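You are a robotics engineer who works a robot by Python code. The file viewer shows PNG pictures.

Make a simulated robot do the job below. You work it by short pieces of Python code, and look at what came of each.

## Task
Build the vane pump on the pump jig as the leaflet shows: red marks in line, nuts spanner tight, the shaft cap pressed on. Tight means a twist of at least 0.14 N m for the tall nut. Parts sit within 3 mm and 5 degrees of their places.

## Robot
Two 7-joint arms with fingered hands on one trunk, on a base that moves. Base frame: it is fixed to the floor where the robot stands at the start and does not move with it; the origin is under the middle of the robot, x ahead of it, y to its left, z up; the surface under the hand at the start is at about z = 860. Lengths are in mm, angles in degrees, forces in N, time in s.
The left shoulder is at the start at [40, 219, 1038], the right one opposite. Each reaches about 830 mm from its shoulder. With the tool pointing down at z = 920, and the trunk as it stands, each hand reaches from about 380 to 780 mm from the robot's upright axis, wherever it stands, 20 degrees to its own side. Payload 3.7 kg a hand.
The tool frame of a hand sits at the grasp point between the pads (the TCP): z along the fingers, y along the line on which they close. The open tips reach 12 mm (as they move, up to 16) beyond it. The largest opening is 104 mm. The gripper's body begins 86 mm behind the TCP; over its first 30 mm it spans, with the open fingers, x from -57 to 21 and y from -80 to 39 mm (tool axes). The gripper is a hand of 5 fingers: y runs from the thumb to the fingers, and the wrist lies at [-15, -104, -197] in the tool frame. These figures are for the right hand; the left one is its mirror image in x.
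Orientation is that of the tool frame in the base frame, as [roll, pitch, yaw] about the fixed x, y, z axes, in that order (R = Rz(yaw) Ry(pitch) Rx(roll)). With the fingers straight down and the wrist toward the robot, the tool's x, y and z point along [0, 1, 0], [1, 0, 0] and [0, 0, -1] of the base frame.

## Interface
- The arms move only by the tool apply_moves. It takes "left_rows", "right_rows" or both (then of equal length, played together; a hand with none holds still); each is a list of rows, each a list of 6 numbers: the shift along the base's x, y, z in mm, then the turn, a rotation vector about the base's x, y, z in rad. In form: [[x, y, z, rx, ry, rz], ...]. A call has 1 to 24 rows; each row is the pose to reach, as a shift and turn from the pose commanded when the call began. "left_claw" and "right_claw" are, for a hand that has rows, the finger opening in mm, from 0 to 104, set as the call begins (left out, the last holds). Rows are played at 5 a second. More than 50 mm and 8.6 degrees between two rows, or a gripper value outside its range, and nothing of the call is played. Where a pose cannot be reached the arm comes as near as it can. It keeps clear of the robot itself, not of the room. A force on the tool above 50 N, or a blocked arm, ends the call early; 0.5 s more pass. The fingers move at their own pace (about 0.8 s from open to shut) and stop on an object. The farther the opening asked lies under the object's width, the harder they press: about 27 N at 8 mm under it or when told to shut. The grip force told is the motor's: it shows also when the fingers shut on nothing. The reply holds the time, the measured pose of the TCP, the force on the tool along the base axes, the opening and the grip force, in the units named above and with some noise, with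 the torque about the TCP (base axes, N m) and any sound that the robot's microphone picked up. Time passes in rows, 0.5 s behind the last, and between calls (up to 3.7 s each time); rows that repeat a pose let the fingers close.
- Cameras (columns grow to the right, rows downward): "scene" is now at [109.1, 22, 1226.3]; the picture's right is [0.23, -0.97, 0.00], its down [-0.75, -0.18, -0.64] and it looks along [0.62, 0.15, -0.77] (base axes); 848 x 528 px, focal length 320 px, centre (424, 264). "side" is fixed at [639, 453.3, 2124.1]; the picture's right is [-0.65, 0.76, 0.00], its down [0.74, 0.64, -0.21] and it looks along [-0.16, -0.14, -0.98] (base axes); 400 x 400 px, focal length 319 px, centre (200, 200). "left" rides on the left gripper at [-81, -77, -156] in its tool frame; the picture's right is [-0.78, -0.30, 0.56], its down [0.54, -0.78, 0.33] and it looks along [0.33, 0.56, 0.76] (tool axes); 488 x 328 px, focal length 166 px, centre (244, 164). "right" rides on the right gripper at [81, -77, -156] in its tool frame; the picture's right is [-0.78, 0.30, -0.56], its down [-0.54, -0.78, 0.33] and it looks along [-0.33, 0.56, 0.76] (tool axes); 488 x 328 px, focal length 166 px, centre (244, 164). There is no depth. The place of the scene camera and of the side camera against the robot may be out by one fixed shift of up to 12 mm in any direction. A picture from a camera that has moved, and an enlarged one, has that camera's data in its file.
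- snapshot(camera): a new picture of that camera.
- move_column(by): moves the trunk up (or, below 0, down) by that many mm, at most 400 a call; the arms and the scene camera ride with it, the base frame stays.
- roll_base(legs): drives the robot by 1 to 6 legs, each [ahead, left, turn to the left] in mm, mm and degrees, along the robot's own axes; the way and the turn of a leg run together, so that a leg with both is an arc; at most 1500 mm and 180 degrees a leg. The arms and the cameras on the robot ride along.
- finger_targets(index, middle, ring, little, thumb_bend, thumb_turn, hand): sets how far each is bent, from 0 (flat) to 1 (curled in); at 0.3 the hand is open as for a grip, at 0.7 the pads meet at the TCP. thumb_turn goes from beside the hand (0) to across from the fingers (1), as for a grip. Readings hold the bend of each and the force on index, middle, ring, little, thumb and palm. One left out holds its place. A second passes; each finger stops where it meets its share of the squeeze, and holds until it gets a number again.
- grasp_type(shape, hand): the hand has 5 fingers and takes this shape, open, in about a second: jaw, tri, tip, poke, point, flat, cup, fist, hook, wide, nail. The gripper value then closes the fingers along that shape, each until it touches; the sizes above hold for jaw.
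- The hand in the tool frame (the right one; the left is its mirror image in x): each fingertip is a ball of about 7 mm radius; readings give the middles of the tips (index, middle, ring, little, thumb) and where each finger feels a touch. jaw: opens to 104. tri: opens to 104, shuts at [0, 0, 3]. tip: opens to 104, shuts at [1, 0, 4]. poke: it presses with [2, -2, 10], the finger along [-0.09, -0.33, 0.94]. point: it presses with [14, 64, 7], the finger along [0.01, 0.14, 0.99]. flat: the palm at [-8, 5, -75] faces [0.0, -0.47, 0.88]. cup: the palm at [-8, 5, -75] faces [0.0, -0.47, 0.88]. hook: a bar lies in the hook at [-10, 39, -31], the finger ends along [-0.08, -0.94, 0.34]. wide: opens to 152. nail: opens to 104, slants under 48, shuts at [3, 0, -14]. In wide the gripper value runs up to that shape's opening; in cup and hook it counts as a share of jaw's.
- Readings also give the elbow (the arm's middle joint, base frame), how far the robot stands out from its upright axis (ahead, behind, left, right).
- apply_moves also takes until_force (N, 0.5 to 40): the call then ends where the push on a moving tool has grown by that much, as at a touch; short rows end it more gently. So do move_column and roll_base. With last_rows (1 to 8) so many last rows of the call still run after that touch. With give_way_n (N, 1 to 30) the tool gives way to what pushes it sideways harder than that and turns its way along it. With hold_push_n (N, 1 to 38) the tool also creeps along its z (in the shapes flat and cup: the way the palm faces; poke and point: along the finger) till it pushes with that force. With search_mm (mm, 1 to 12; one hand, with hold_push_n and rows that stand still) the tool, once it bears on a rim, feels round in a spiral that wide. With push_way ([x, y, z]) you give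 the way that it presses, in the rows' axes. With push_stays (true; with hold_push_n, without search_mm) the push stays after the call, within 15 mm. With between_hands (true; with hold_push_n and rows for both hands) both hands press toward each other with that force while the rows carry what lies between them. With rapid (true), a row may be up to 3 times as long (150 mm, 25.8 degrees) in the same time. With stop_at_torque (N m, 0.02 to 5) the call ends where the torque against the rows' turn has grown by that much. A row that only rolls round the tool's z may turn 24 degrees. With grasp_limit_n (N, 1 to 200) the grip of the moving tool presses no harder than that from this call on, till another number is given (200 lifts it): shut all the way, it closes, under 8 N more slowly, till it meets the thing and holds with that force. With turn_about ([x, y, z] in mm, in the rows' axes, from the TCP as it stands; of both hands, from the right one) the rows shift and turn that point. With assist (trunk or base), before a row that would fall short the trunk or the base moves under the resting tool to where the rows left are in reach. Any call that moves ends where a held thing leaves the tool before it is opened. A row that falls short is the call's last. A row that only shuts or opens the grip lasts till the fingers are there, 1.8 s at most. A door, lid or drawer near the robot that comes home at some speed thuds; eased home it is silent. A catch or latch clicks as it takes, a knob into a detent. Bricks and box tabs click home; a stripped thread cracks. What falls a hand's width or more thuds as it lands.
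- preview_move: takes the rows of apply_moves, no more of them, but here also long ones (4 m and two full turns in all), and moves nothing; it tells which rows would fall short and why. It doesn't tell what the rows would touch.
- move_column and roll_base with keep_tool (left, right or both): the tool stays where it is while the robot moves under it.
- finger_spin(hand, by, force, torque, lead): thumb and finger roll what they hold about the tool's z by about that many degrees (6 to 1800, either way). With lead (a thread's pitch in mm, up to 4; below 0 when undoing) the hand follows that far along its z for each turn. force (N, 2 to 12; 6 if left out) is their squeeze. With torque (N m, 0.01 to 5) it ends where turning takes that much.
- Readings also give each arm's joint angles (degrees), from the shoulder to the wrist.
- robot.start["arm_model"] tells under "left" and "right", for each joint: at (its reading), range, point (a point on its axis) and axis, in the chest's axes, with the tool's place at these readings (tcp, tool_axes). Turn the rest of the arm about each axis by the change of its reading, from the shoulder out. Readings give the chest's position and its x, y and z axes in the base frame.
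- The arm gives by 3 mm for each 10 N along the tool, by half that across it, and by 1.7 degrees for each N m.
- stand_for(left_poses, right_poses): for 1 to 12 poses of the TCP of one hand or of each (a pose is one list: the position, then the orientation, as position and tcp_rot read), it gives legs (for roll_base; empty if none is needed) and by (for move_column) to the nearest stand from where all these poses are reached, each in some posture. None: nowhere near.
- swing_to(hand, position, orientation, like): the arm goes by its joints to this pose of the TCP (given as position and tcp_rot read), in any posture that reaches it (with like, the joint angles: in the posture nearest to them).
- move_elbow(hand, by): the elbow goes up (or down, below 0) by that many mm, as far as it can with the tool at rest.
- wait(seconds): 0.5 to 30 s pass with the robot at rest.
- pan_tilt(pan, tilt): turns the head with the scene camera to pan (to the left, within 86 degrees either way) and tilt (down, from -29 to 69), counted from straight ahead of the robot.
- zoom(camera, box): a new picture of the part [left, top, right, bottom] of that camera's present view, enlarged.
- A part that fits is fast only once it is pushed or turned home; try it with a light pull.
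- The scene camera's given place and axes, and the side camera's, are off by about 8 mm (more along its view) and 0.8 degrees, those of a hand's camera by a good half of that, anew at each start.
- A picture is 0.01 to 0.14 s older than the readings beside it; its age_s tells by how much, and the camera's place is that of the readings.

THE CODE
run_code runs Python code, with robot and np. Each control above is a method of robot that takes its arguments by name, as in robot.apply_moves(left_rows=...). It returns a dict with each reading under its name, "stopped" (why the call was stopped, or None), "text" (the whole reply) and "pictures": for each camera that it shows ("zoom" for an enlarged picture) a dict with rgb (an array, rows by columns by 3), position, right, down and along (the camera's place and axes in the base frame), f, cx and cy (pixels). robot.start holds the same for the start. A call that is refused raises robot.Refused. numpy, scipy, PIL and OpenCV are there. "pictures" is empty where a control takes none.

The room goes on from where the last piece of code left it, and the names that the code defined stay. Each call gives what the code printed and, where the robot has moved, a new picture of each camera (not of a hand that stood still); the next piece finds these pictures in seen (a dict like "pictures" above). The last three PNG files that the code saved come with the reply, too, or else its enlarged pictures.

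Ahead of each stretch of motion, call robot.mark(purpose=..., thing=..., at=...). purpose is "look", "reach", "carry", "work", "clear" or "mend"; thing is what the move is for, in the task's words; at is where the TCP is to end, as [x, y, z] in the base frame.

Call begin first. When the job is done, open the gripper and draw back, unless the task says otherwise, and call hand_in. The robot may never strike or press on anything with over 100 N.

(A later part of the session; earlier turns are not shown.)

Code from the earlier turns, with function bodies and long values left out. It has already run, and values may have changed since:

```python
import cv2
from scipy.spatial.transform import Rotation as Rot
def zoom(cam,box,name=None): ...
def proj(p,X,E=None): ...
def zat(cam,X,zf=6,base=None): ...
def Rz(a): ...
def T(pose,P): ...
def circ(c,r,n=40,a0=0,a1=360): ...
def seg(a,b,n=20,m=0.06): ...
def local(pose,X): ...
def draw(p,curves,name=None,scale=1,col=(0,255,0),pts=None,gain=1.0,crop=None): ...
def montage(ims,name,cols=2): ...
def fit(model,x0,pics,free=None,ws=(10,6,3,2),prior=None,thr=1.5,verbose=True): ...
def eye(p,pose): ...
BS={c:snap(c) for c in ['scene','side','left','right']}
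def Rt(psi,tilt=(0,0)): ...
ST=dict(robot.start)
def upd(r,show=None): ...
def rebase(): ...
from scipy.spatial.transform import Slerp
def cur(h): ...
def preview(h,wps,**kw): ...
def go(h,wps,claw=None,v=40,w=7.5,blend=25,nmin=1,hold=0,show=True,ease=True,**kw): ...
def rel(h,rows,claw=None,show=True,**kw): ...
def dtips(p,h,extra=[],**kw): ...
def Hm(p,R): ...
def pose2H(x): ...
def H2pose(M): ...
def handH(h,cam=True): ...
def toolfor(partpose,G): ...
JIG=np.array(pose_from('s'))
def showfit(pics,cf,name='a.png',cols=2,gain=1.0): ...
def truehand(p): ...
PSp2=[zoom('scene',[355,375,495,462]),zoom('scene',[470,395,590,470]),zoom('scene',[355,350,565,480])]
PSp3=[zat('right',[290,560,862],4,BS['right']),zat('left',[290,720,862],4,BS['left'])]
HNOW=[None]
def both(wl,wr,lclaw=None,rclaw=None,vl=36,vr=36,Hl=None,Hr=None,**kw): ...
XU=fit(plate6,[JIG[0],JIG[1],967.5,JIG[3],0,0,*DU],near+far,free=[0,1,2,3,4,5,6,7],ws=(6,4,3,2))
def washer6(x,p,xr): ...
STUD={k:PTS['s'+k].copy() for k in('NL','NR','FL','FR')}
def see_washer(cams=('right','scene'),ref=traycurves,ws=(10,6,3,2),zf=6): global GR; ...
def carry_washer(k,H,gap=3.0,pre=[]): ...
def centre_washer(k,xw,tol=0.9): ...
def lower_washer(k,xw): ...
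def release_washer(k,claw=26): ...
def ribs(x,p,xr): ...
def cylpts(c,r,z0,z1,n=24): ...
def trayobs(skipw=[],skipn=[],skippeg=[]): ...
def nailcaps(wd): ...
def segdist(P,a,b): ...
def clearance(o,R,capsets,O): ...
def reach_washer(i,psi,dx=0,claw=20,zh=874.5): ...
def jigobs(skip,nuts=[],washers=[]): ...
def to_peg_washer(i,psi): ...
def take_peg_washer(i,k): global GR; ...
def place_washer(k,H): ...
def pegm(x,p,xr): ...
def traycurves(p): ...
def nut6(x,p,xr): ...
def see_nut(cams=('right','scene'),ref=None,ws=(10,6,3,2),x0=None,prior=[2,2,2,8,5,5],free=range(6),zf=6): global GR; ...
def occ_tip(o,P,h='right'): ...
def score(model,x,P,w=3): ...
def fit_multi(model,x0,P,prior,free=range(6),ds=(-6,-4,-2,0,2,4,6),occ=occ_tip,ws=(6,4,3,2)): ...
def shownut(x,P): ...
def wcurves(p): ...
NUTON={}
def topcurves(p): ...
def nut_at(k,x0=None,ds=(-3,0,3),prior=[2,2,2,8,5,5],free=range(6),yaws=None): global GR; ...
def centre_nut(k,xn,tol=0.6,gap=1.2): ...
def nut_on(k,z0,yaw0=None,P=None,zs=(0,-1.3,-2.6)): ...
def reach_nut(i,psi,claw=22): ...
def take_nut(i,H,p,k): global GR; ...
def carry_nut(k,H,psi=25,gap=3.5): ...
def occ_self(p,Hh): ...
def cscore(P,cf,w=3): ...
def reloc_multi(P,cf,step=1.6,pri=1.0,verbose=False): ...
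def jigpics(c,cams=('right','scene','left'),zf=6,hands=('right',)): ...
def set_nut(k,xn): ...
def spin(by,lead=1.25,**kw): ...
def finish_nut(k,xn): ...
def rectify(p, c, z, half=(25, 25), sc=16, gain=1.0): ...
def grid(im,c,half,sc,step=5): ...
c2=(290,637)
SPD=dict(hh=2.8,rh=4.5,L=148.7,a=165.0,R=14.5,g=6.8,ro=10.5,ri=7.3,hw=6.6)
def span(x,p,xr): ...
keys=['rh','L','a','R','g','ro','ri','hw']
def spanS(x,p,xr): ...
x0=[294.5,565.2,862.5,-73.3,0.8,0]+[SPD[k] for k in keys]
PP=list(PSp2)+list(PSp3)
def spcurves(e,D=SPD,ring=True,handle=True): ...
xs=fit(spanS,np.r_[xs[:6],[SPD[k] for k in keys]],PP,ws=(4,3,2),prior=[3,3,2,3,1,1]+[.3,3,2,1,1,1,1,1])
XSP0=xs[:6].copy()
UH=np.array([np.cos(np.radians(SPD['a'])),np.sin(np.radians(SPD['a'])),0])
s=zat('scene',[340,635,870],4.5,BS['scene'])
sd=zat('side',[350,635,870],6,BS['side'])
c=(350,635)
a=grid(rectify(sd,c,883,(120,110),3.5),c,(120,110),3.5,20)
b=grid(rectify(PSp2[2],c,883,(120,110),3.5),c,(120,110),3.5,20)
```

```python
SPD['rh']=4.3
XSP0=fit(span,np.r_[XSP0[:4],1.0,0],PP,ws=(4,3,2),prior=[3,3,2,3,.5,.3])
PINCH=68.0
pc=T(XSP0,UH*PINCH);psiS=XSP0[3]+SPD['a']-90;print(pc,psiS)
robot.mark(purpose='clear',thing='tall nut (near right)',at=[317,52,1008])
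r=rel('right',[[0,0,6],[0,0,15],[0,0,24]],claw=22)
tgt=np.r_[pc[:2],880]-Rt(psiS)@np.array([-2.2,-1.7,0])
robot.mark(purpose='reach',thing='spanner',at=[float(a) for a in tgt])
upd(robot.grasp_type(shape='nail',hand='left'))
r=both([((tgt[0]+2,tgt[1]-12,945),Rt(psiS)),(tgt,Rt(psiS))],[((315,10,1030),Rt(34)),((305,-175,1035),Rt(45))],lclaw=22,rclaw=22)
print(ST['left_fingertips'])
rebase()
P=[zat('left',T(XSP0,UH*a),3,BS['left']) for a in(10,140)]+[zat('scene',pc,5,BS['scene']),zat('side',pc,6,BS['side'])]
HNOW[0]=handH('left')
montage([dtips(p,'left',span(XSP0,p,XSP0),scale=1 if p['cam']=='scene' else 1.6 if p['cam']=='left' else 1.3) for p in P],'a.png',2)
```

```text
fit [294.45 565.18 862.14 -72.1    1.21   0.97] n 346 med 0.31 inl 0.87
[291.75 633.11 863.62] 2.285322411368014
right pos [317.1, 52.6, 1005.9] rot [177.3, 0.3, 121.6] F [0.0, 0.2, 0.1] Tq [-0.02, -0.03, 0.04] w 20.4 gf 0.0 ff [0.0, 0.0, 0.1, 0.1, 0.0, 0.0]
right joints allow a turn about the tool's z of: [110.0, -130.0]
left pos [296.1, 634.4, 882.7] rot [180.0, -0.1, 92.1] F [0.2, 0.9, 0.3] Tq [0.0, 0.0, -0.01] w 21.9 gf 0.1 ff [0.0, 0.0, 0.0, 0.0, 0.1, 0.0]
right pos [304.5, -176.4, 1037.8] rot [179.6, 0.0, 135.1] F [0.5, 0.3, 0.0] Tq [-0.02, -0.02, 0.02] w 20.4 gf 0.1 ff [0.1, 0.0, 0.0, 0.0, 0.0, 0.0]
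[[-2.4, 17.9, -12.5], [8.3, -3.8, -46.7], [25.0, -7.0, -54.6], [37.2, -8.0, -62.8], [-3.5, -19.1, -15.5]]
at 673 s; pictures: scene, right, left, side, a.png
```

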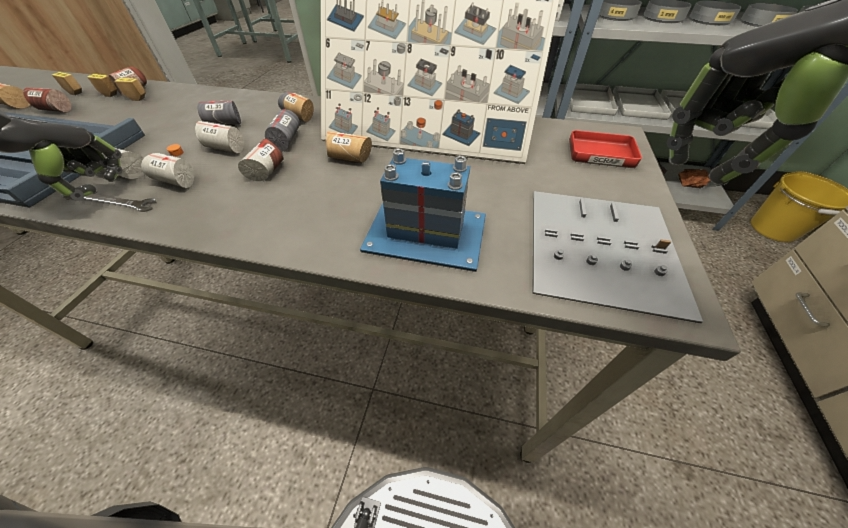

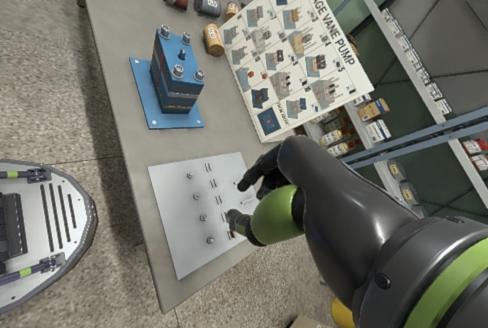

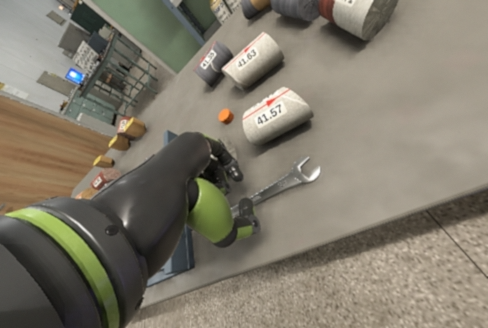

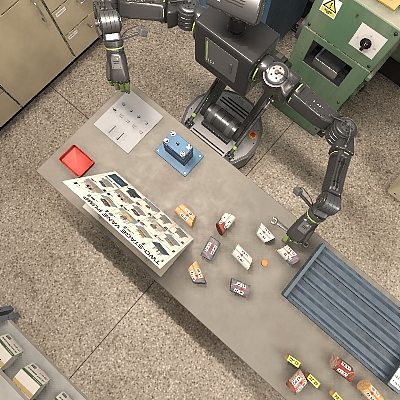

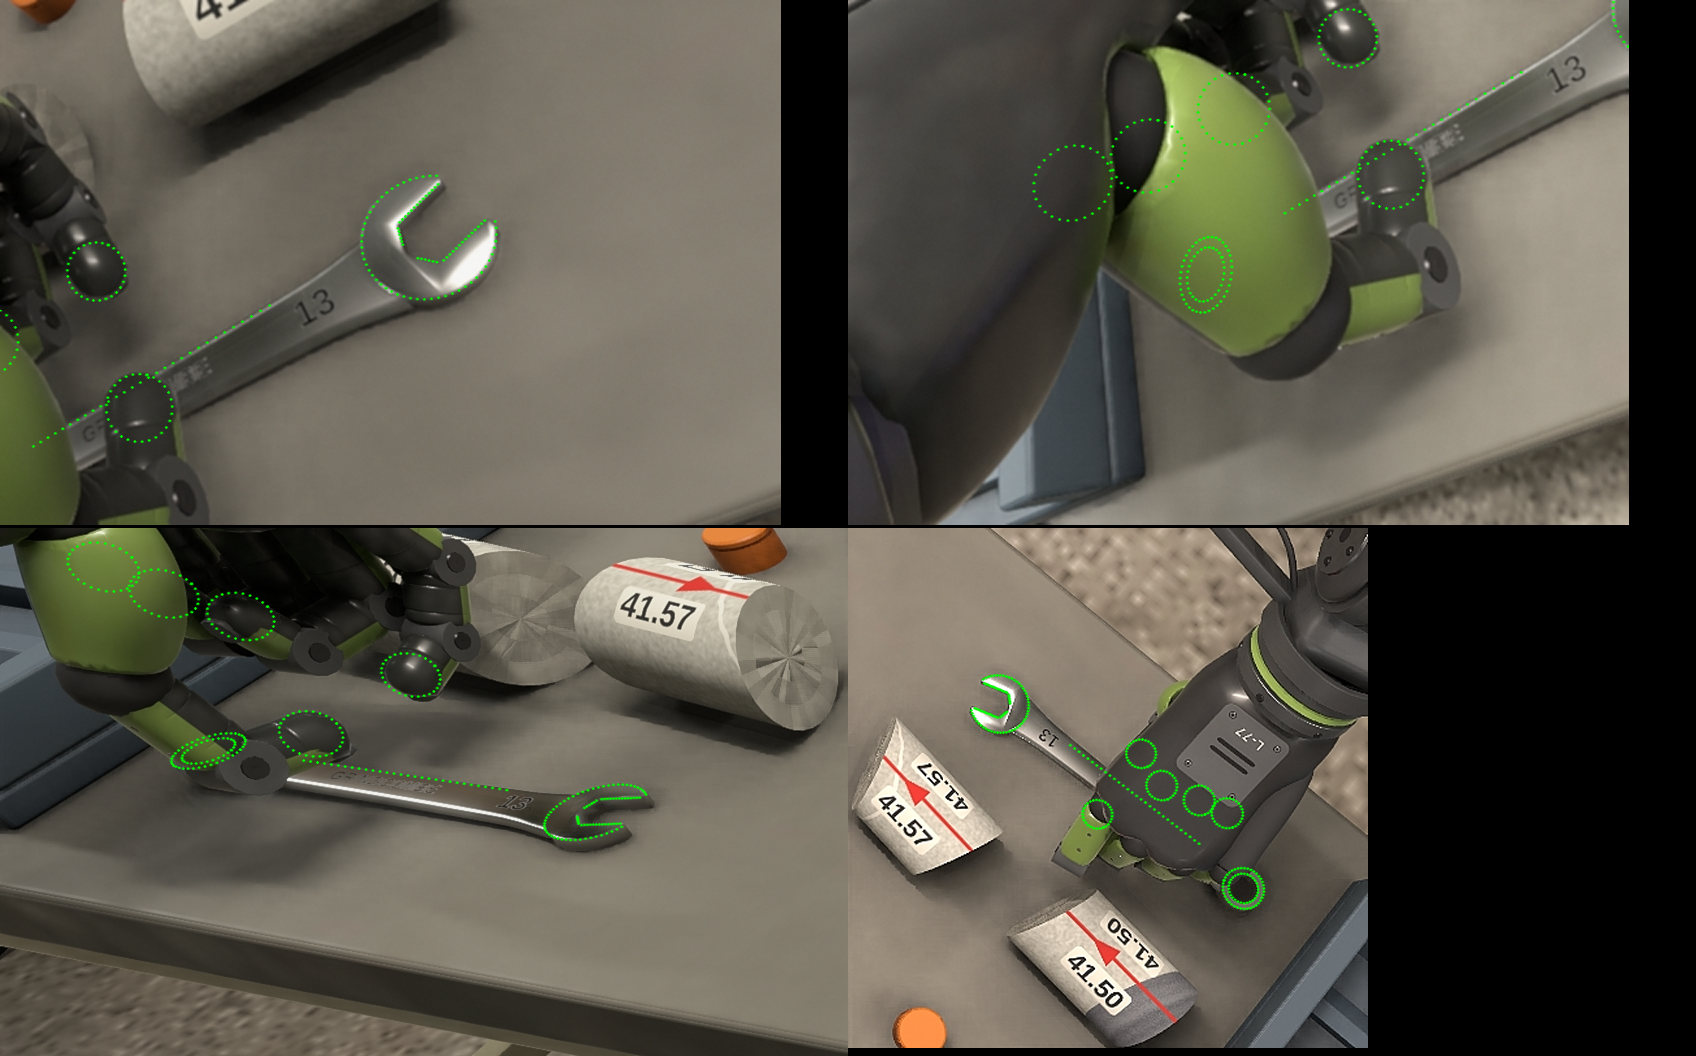

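```python
def spanH(x,p,xr): return [T(x[:6],c) for c in spcurves(eye(p,xr[:6]),ring=False,handle=False)]
pl=zat('left',XSP0[:3],6,BS['left'])
xl=fit(spanH,XSP0,[pl],free=[0,1,3],ws=(10,6,3,2))
xl2=fit(span,xl,[pl,P[0]],free=[0,1,3],ws=(4,3,2),prior=[3,3,1,3,1,1])
print(T(xl,UH*PINCH),T(xl2,UH*PINCH),handH('left')[:3,3],cur('left')[0])
a=zoom('scene',[318,80,428,150]);b=zoom('scene',[392,90,532,165])
montage([a,b,draw(pl,spanH(xl2,pl,xl2),scale=1.6)],'a.png',2)
```

```text
fit [294.53 565.42 862.14 -73.5    1.21   0.97] n 48 med 0.25 inl 0.96
fit [294.39 565.39 862.14 -72.3    1.21   0.97] n 105 med 0.4 inl 0.89
[293.49 633.4  863.59] [291.92 633.33 863.61] [295.4  634.98 881.19] [296.1 634.4 882.7]
at 673 s; pictures: a.png
```

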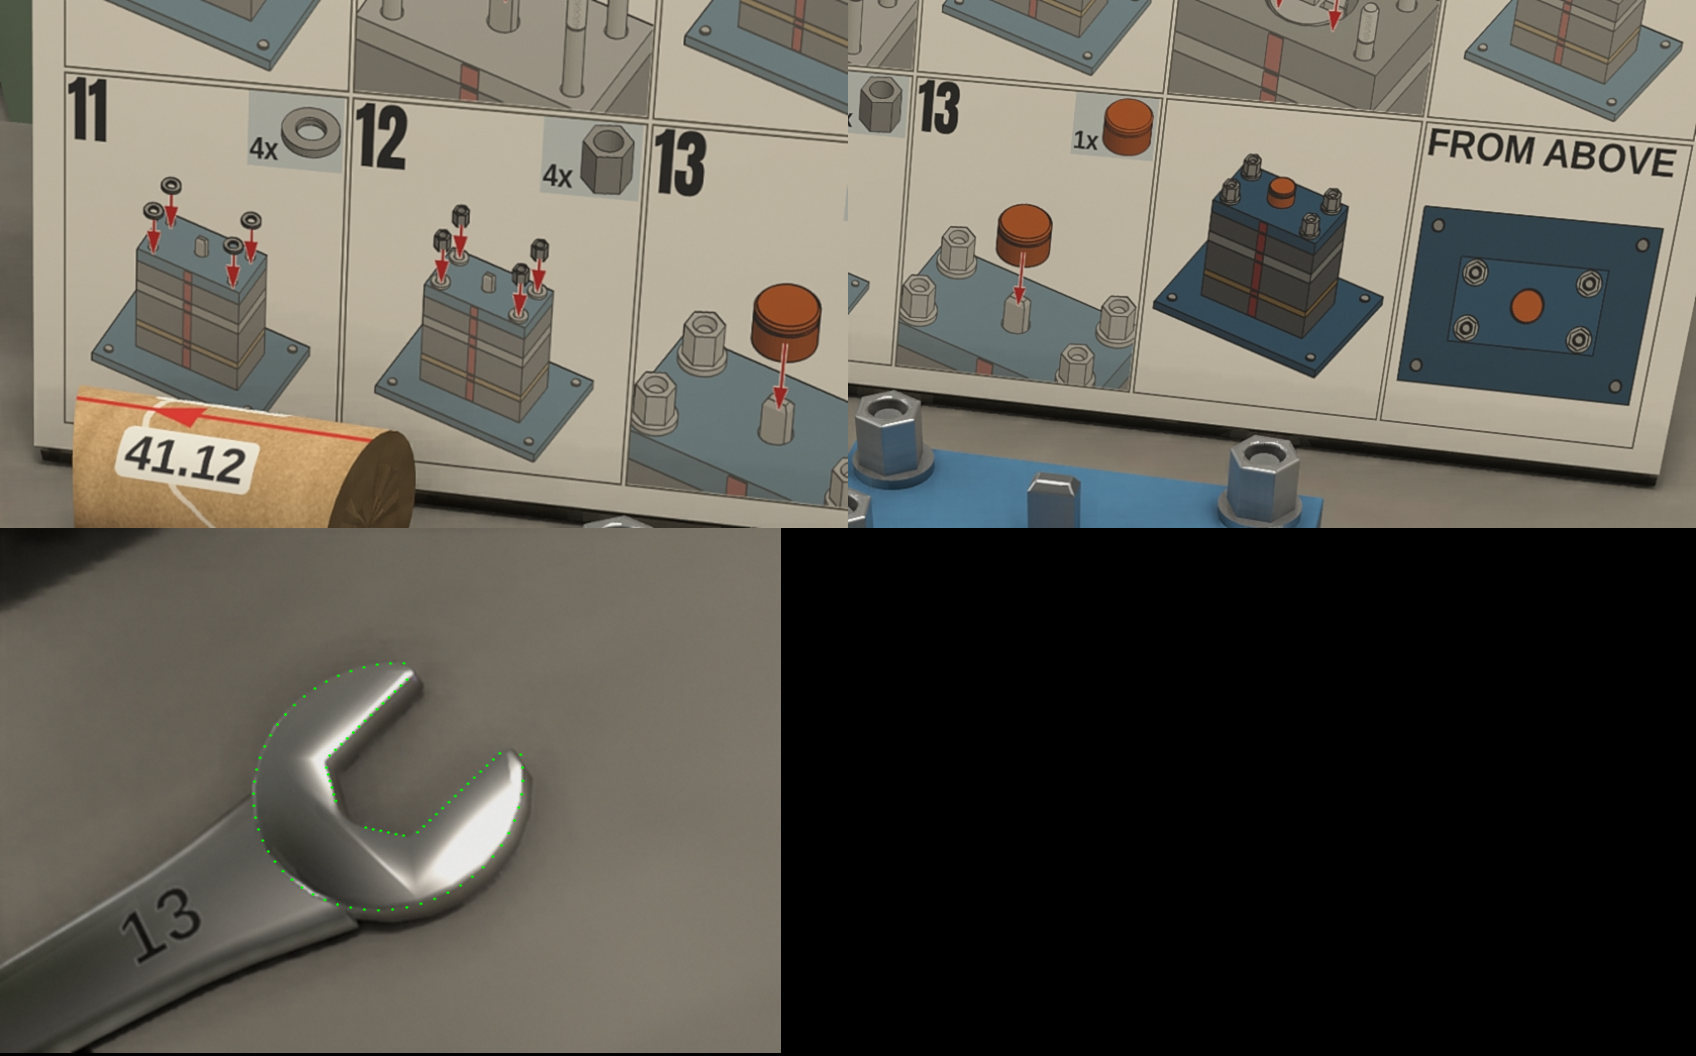

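```python
robot.mark(purpose='reach',thing='spanner',at=[293.2,635.4,853])
r=rel('left',[[-1.5,0.3,-7],[-2.3,0.5,-15],[-2.3,0.5,-21]])
r=rel('left',[[0,0,-3],[0,0,-6],[0,0,-9],[0,0,-12]],until_force=2)
rebase()
P=[zat('left',pc,4,BS['left']),zat('scene',pc,6,BS['scene']),zat('side',pc+[30,0,0],6,BS['side'])]
print(handH('left')[:3,3],ST['left_fingertips'])
montage([dtips(p,'left',[],scale=1 if p['cam']=='scene' else 1.6 if p['cam']=='left' else 1.3) for p in P],'a.png',2)
```

```text
left pos [292.8, 634.3, 861.0] rot [180.0, 0.0, 92.1] F [-0.7, 0.3, 0.2] Tq [-0.02, -0.06, 0.0] w 21.9 gf 0.0 ff [0.1, 0.1, 0.0, 0.0, 0.1, 0.1]
left joints allow a turn about the tool's z of: [50.0, -160.0]
left pos [292.4, 634.9, 853.7] rot [180.0, -0.1, 92.1] F [0.8, 0.0, -0.3] Tq [-0.01, 0.03, -0.02] w 22.1 gf 0.2 ff [0.0, 0.0, 0.1, 0.1, 0.1, 0.0]
STOPPED: stopped in row 4 (left hand): the force on the tool changed by as much as was asked; the commanded pose now lies on the row's line, as far along as the tool got
left joints allow a turn about the tool's z of: [50.0, -160.0] | stopped in row 4 (left hand): the force on the tool changed by as much as was asked; the commanded pose now lies on the row's line, as far along as the tool got
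[292.32 635.46 853.18] [[-1.4, 17.8, -13.6], [8.3, -3.8, -46.7], [25.0, -7.0, -54.6], [37.2, -8.0, -62.8], [-3.5, -19.1, -15.5]]
at 675 s; pictures: scene, left, side, a.png
```

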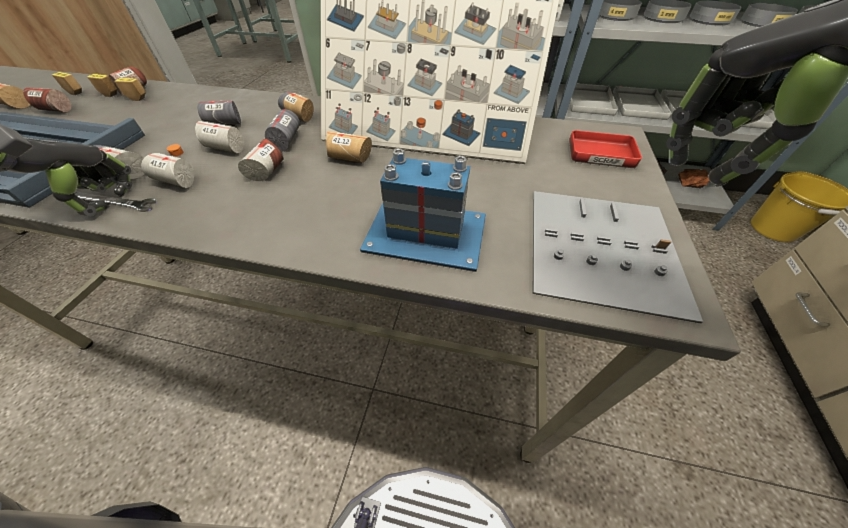

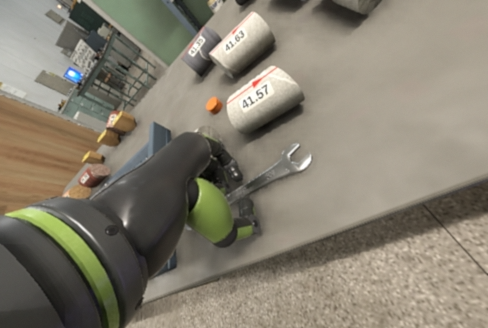

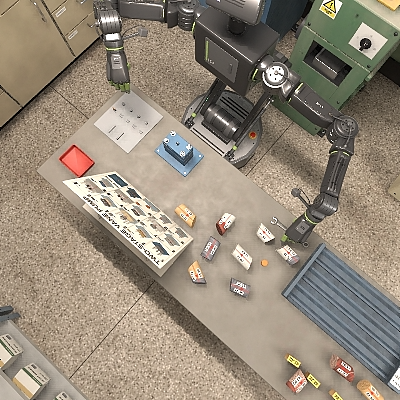

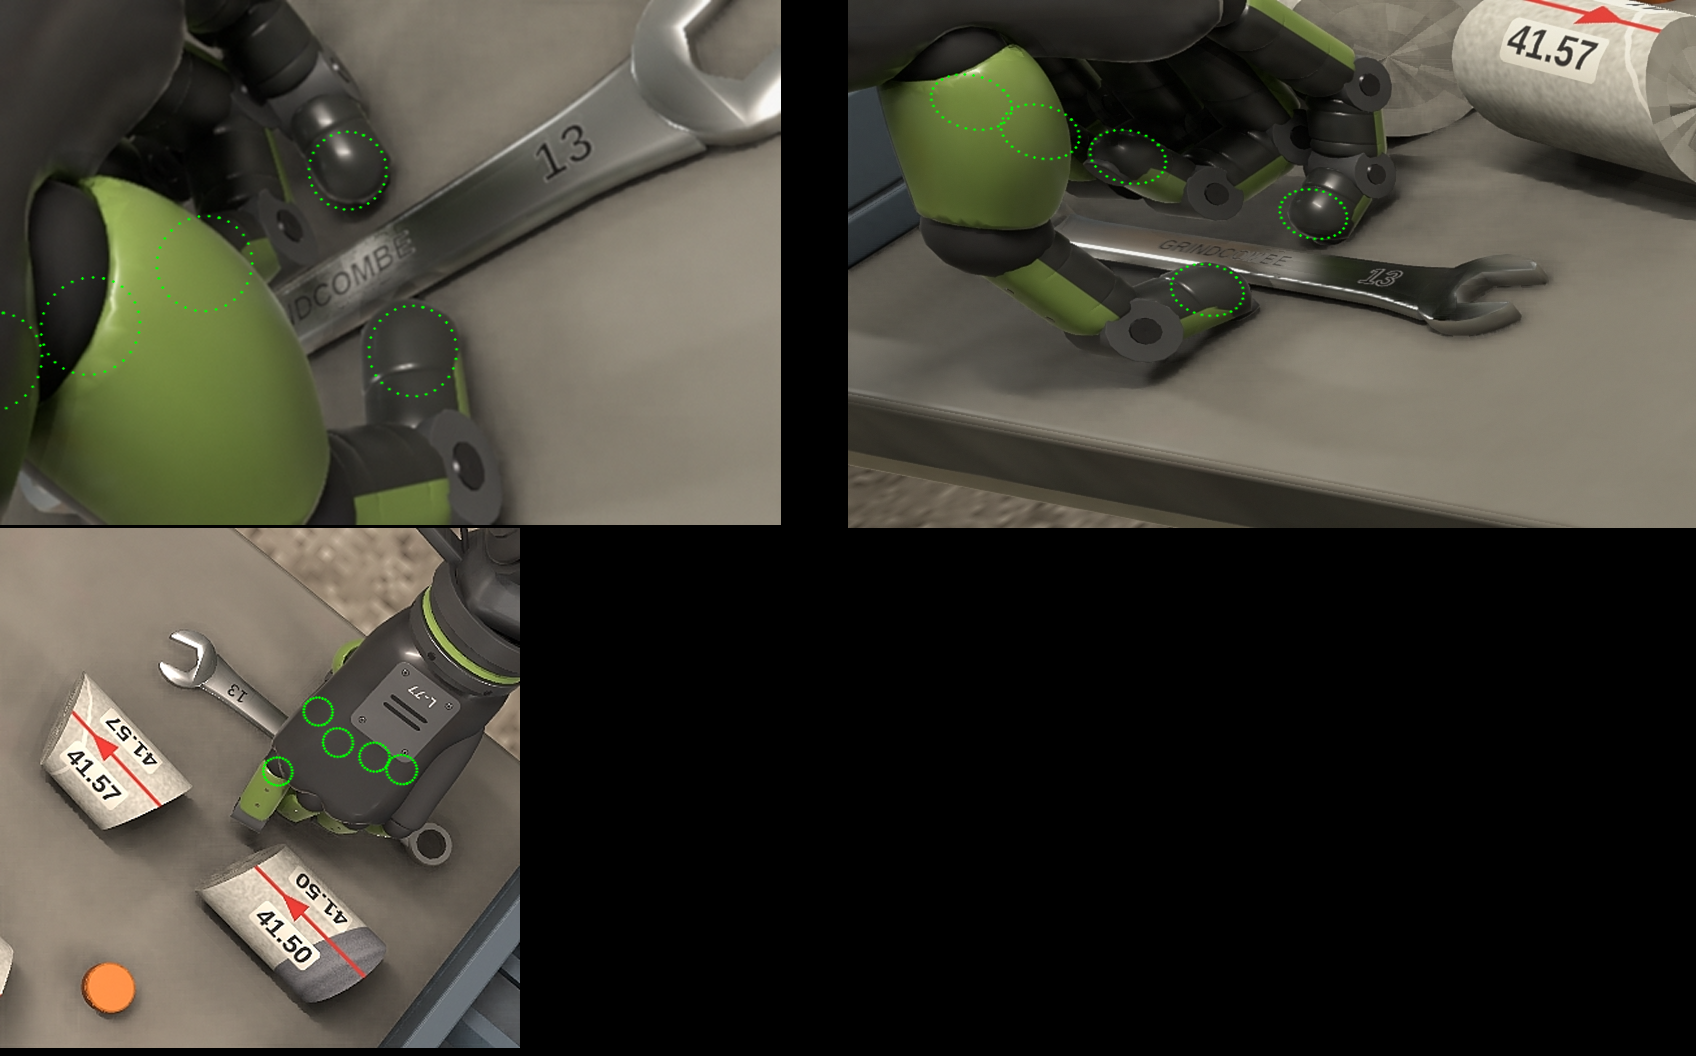

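```python
robot.mark(purpose='reach',thing='spanner',at=[292.4,635,853])
r=rel('left',[[0,0,0]]*4,claw=0,grasp_limit_n=14,hold_push_n=3)
print(ST['left_fingertips'])
ff=ST['left_finger forces']
HSP_pick=handH('left')
if ST['left_width']>2 and ff[0]>3 and ff[4]>3:
    robot.mark(purpose='carry',thing='spanner',at=[292.4,635,885])
    r=rel('left',[[0,0,6],[0,0,14],[0,0,22],[0,0,30]])
    print(ST['left_fingertips'])
rebase();H=handH('left');pc_=H[:3,3]+[0,0,10]
P=[zat('left',pc_+[0,-35,0],3,BS['left']),zat('scene',pc_,5,BS['scene']),zat('side',pc_,6,BS['side'])]
montage([dtips(p,'left',[],scale=1 if p['cam']=='scene' else 1.6 if p['cam']=='left' else 1.3) for p in P],'a.png',2)
```

```text
left pos [291.9, 634.8, 854.2] rot [179.9, -0.1, 92.1] F [0.8, -0.5, 3.2] Tq [-0.03, 0.04, 0.03] w 8.2 gf 4.8 ff [5.9, 0.0, 0.0, 0.0, 5.0, 0.0]
left joints allow a turn about the tool's z of: [50.0, -160.0]
[[-4.5, 10.6, -13.2], [9.1, -4.6, -50.8], [25.0, -5.5, -59.4], [36.0, -7.7, -65.2], [-2.7, -12.7, -15.2]]
left pos [292.9, 635.3, 881.6] rot [180.0, 0.0, 92.1] F [0.4, -0.2, -0.9] Tq [0.03, -0.01, 0.01] w 4.8 gf 12.6 ff [10.2, 0.1, 0.0, 0.1, 10.0, 0.1]
left joints allow a turn about the tool's z of: [50.0, -160.0]
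[[-5.0, 8.0, -13.9], [9.5, -3.5, -55.1], [25.6, -5.5, -62.6], [36.8, -7.1, -67.6], [-3.0, -13.0, -14.5]]
at 678 s; pictures: scene, left, side, a.png
```

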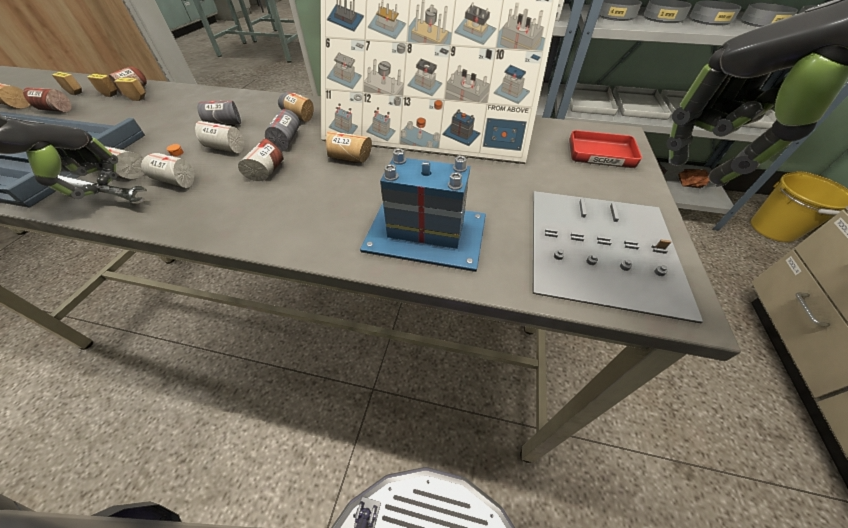

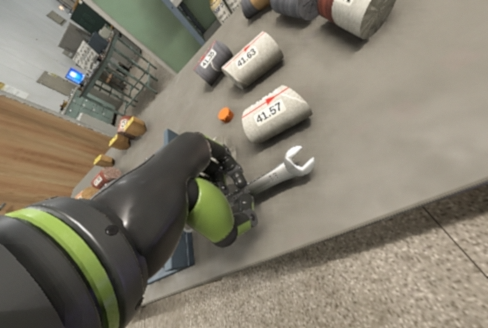

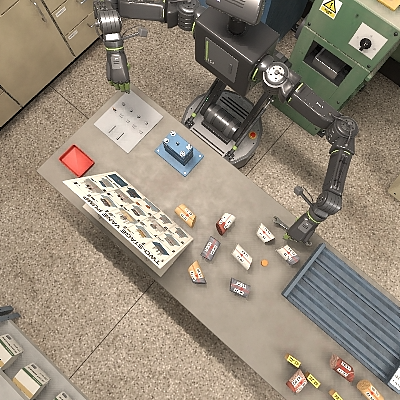

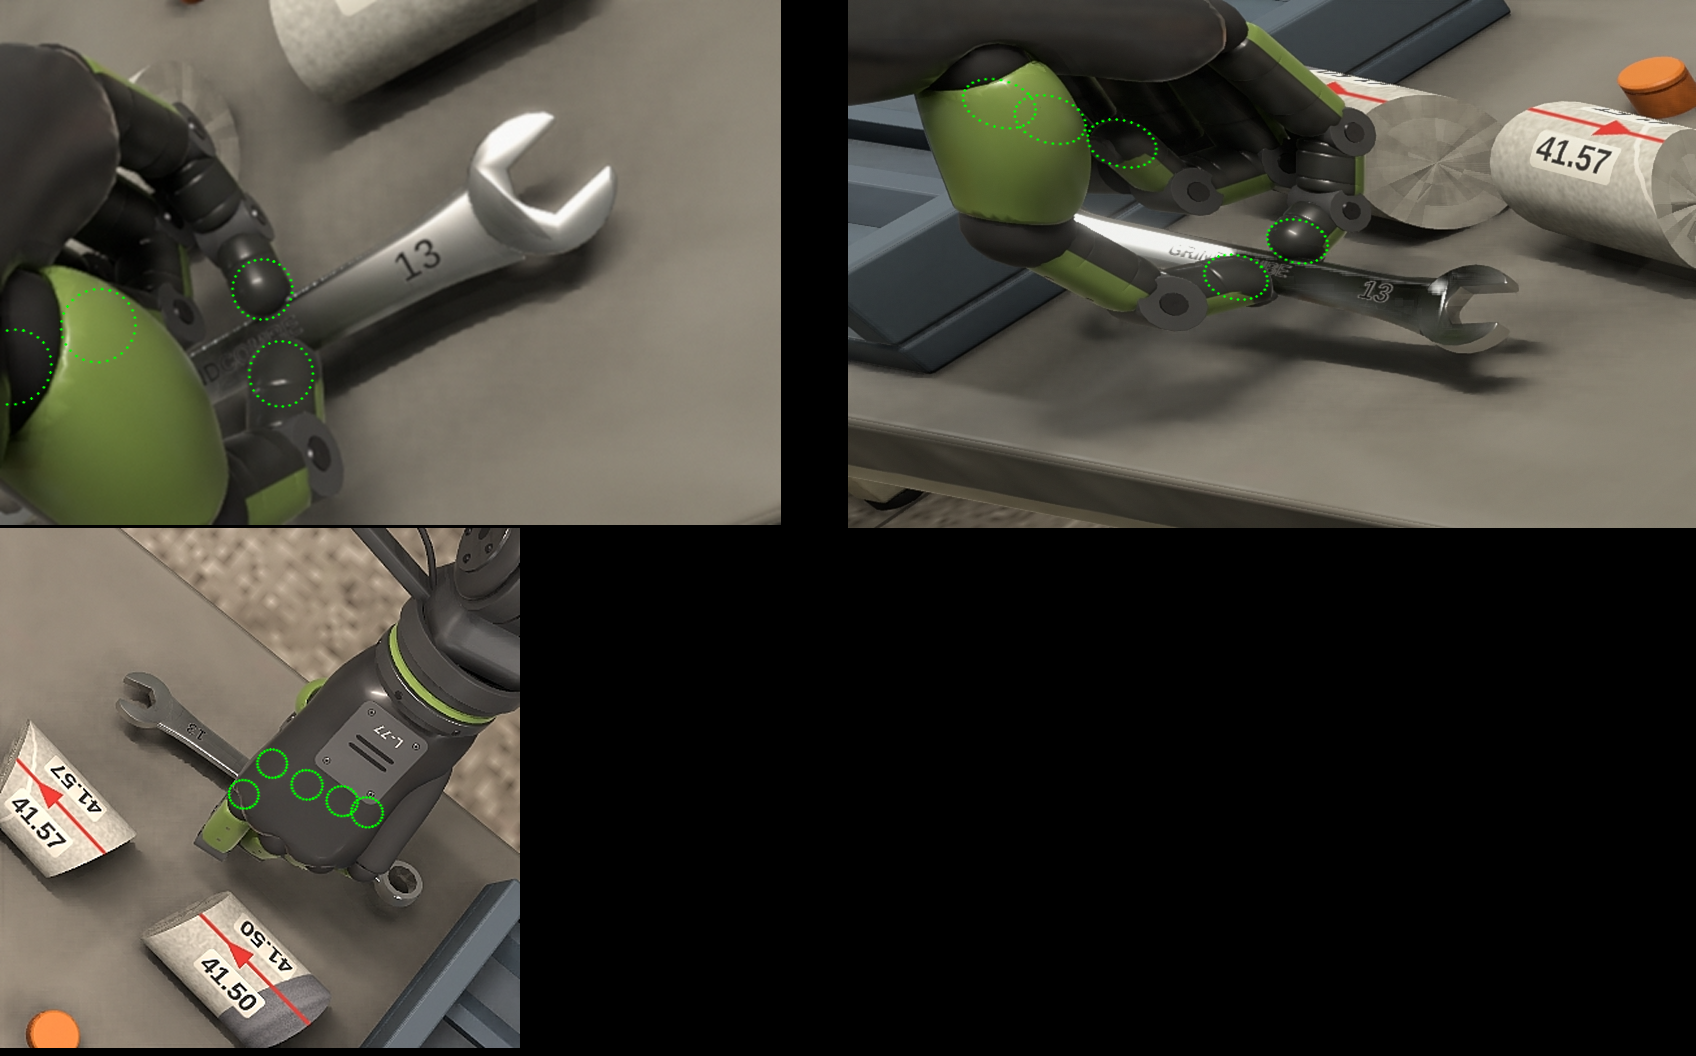

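```python
Hh=handH('left')
hc=Hh[:3,3]+[3,-70,4]
P=[zat('left',hc+[0,10,0],4,BS['left']),zat('scene',hc+[0,40,0],6,BS['scene']),zat('side',hc+[0,70,0],6,BS['side'])]
def spanV(x,p,xr):
    cs=spcurves(eye(p,xr[:6]),ring=p['cam']=='side',handle=False)
    return [T(x[:6],c) for c in cs]
best=[]
for roll in(-35,-25,-15):
    for dz in(-4,0,4):
        x=fit(spanV,[hc[0],hc[1],hc[2]+dz,-72,4,roll],P,ws=(14,9,6,4,3,2),prior=[4,4,4,5,6,12],verbose=False);best.append((score(spanV,x,P),x))
best.sort(key=lambda b:-b[0])
for b in best[:5]: print(round(b[0]),b[1])
x=best[0][1]
showfit(P,lambda p:span(x,p,x),'a.png',2)
```

```text
173 [294.23 565.48 884.14 -72.73   6.66 -21.63]
172 [294.24 565.5  884.13 -72.72   6.65 -21.64]
172 [294.22 565.51 884.15 -72.73   6.66 -21.71]
131 [296.52 566.19 881.08 -72.2    8.05 -24.21]
118 [294.35 565.24 887.05 -74.01   6.2  -39.06]
at 678 s; pictures: a.png
```

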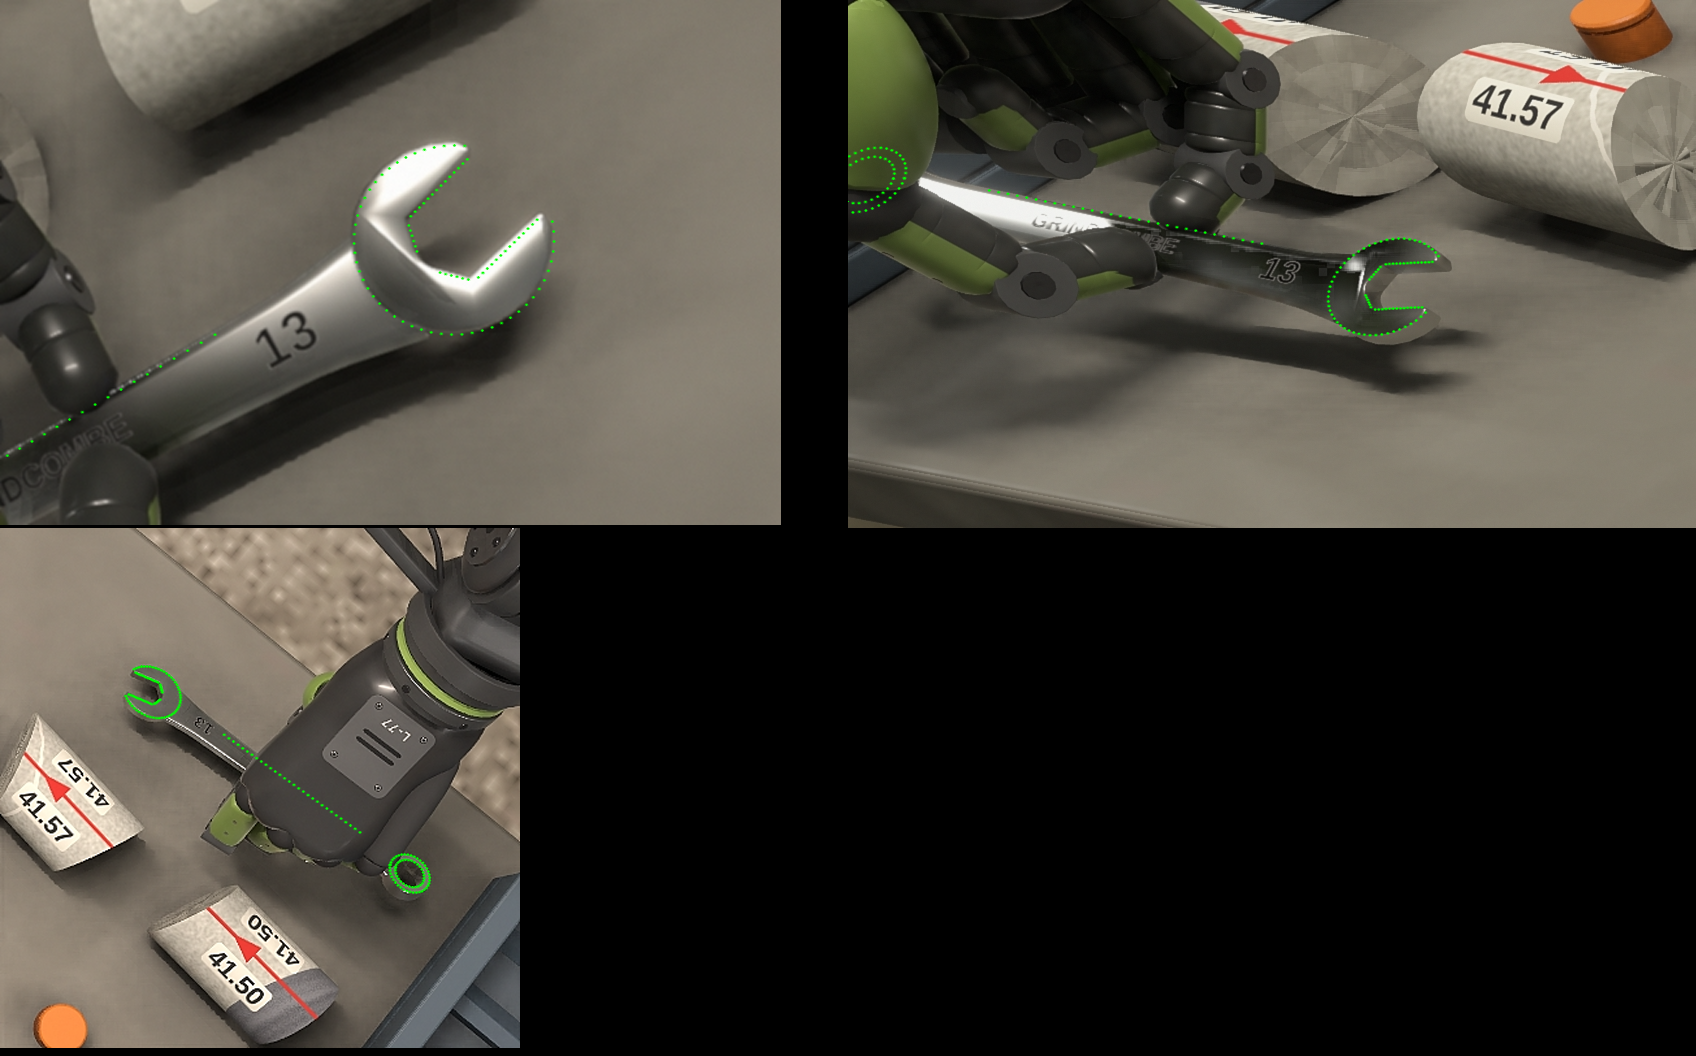

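```python
GS=np.linalg.inv(Hh)@pose2H(x);print(GS.round(3))
ZJ=977.5;SEAT=3.0
def sppose(k,ha,back=0,dz=0):
    yaw=ha-SPD['a'];d=np.array([np.cos(np.radians(yaw)),np.sin(np.radians(yaw))])
    c=np.array(STUD[k][:2])-d*(SEAT+back);return np.array([c[0],c[1],ZJ+dz,yaw,0,0])
def sptool(k,ha,back=0,dz=0,G=None): return toolfor(sppose(k,ha,back,dz),GS if G is None else G)
def prev_path(wps):
    p0,R0=cur('left');rows=[[*(p-p0),*Rot.from_matrix(R@R0.T).as_rotvec()] for p,R in wps]
    t=robot.preview_move(left_rows=[[float(a) for a in r] for r in rows])['text'];print(t.split('left fingertips')[0])
up=[(cur('left')[0]+[0,-20,110],cur('left')[1])]
print('FL');prev_path(up+[sptool('FL',a) for a in(106,80,50,20,-10)])
print('FR');prev_path(up+[sptool('FL',a) for a in(106,50)]+[sptool('FR',a) for a in(7,-20,-40,-60,-80,-100)])
print('NL');prev_path(up+[sptool('NL',a) for a in(110,140,169,200,229)])
print('NR');prev_path(up+[sptool('NL',a) for a in(110,169)]+[sptool('NR',a) for a in(153,180,200,213,240,273)])
for k,a in(('FL',106),('FR',7),('NL',169),('NR',213)):
    p,R=sptool(k,a);print(k,p,'wrist',p+R@[15,-104,-197],'cam',p+R@[-81,-77,-156])
```

```text
[[ -0.96   0.24  -0.1  -69.73]
 [  0.26   0.89  -0.37  -0.82]
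 [ -0.    -0.38  -0.92  -2.39]
 [  0.     0.     0.     1.  ]]
FL
every row is in reach

FR
left hand would fall short: row 9 (row 9: the arm would meet the robot's body; short by 4.0 mm and 50.0 degrees; another posture of the arm reaches the last pose; with assist the robot looks for a place from which the rows are in reach)

NL
left hand would fall short: row 6 (row 6: joint 3, 7 at its end (1 is at the shoulder); short by 10.0 mm and 10.0 degrees; another posture of the arm reaches the last pose; with assist the robot looks for a place from which the rows are in reach)

NR
left hand would fall short: row 8, 9 (row 8: joint 5, 7 at its end (1 is at the shoulder); short by 32.0 mm and 26.0 degrees; another posture of the arm reaches the last pose; with assist the robot looks for a place from which the rows are in reach)

FL [330.15 203.6  968.21] wrist [ 297.29  231.44 1187.29] cam [ 336.81  138.83 1148.73]
FR [424.02  64.69 968.21] wrist [ 456.66   92.79 1187.29] cam [ 359.01   68.25 1148.73]
NL [243.46 146.07 968.21] wrist [ 203.74  129.43 1187.29] cam [ 304.2   122.59 1148.73]
NR [256.    11.43 968.21] wrist [ 238.98  -28.13 1187.29] cam [ 316.     36.74 1148.73]
at 678 s; pictures: scene, side
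```

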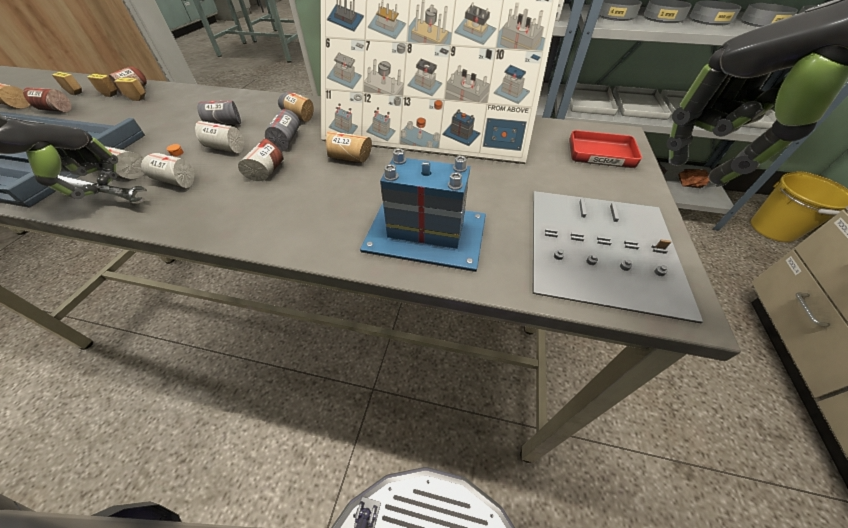

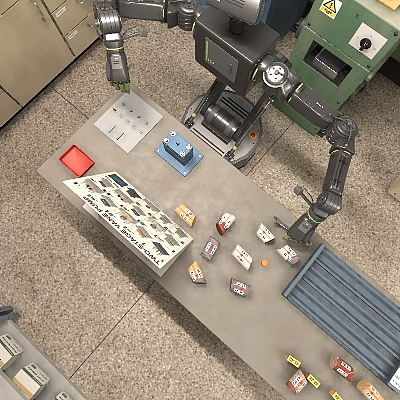

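```python
def mirror(caps): return {f:[((-a[0],a[1],a[2]),(-b[0],b[1],b[2]),r) for a,b,r in cs] for f,cs in caps.items()}
def boxpts():
    P=[]
    for dx in np.linspace(-28.7,28.7,20):
        for dy in np.linspace(-52.7,52.7,36): P.append([JIG[0]+dx,JIG[1]+dy,XU[2]])
    for z in np.arange(XU[2]-25,XU[2],3):
        for dx in np.linspace(-28.7,28.7,20): P+=[[JIG[0]+dx,JIG[1]+s*52.7,z] for s in(1,-1)]
        for dy in np.linspace(-52.7,52.7,36): P+=[[JIG[0]+s*28.7,JIG[1]+dy,z] for s in(1,-1)]
    return np.array(P)
def obsfor(k):
    O=jigobs(k,nuts=[j for j in STUD if j!=k]);O['cover']=boxpts();return O
capsL=mirror(nailcaps(5))
spcap={'handle':[(UH*18,UH*150,7.0)],'head':[((0,0,0),(0.1,0,0),14.8)]}
for k,angs in(('FL',range(166,-61,-20)),('FR',range(67,-101,-20)),('NL',range(209,10,-20)),('NR',range(233,110,-20))):
    O=obsfor(k);O2={n:v for n,v in O.items() if n!='cover'};out=[]
    for a in angs:
        p,R=sptool(k,a);sp=sppose(k,a)
        out.append((a,clearance(p,R,[capsL],O)[0],clearance(sp[:3],Rz(sp[3]),[spcap],O2)[0]))
    print(k,out)
```

```text
FL [(166, 19.5, -6.0), (146, 25.1, 6.0), (126, 37.9, 13.4), (106, 50.2, 14.3), (86, 52.6, 15.3), (66, 50.8, 16.3), (46, 51.2, 17.2), (26, 52.6, 17.9), (6, 55.5, 18.4), (-14, 48.5, 18.6), (-34, 21.6, 18.5), (-54, -3.2, 18.0)]
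FR [(67, 4.9, 16.3), (47, 21.8, 17.2), (27, 46.2, 17.9), (7, 55.3, 18.4), (-13, 52.9, 18.6), (-33, 50.9, 18.5), (-53, 51.1, 18.1), (-73, 52.5, 17.4), (-93, 52.4, 16.5)]
NL [(209, 44.2, 17.9), (189, 54.7, 18.4), (169, 53.2, 18.6), (149, 51.0, 18.5), (129, 51.0, 18.1), (109, 52.3, 17.5), (89, 52.9, 16.6), (69, 41.2, 15.6), (49, 27.4, 14.6), (29, 18.5, 4.7)]
NR [(233, 50.8, 16.9), (213, 52.0, 17.7), (193, 54.3, 18.3), (173, 53.1, 18.6), (153, 31.5, 18.6), (133, 4.6, 18.2), (113, -6.6, 17.6)]
at 678 s; pictures: none, as the robot has not moved
```

```python
HA=106.6
p1,R1=sptool('FL',HA,back=24,dz=1.5);p0,R0=cur('left')
robot.mark(purpose='carry',thing='spanner to the far left tall nut',at=[float(a) for a in p1])
Rm=Slerp([0,1],Rot.from_matrix([R0,R1]))([0.15,0.95]).as_matrix()
r=go('left',[((295,615,955),Rm[0]),(p1+[-10,45,12],Rm[1]),(p1,R1)],v=32)
print(ST['left_fingertips'])
def spfit(k,x0=None,show=True,ws=(10,6,4,3,2),cams=('left','scene','right'),prior=(3,3,3,4,5,8)):
    global GS
    c=np.array([*STUD[k][:2],977.]);x0=H2pose(handH('left')@GS) if x0 is None else np.array(x0)
    m=(c+x0[:3])/2
    P,far=jigpics(m,cams=cams,zf=5,hands=('left',))
    def mod(x,p,xr): return [T(x[:6],c) for c in spcurves(eye(p,xr[:6]),ring=p['cam']!='left',handle=True)]
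    PF=P+[zat('scene',T(x0,UH*149),6,BS['scene'])]
    best=[]
    for dz in(-2,0,2):
        for roll in(-8,0,8):
            xx=H2pose(pose2H(x0)@Hm([0,0,dz],Rot.from_rotvec(UH*np.radians(roll)).as_matrix()))
            xx=fit(mod,xx,PF,ws=ws,prior=prior,verbose=False);best.append((score(mod,xx,PF),xx))
    best.sort(key=lambda b:-b[0]);x=best[0][1];print([round(b[0]) for b in best],x)
    Ht=truehand([p for p in P if p['cam']=='left'][0]);GS=np.linalg.inv(Ht)@pose2H(x)
    print('nut in jaw frame',local(x,[*STUD[k][:2],x[2]]),'handle',round(x[3]+SPD['a'],1),'hand',Ht[:3,3],'G',GS[:3,3],GS[:3,2])
    if show: showfit(PF,lambda p:mod(x,p,x)+nut6(NUTON[k],p,NUTON[k]),'a.png',2,gain=1.2)
    return x,Ht,PF
xsp,Ht,PF=spfit('FL')
```

```text
left pos [316.0, 223.6, 969.7] rot [-157.8, 5.4, 108.3] F [0.2, 0.0, -0.3] Tq [0.01, -0.03, -0.01] w 3.2 gf 14.2 ff [13.9, 0.0, 0.0, 0.0, 14.3, 0.0]
left joints allow a turn about the tool's z of: [130.0, -100.0]
[[-3.7, 8.5, -13.1], [9.0, -1.8, -59.4], [26.1, -4.1, -64.7], [37.5, -6.0, -70.0], [-3.0, -13.0, -14.5]]
left [639, 633, 629, 624, 379, 343, 336, 288, 285] [ 1.02  1.76 -1.3   0.16 -0.19 -0.06]
[228, 225, 220, 187, 186, 186, 118, 116, 85] [336.94 157.6  976.57 -57.48   1.32   0.73]
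nut in jaw frame [27.39  1.23  0.72] handle 106.9 hand [314.22 222.76 970.03] G [-69.31   0.98  -0.41] [-0.12 -0.37 -0.92]
at 683 s; pictures: scene, left, side, a.png
```

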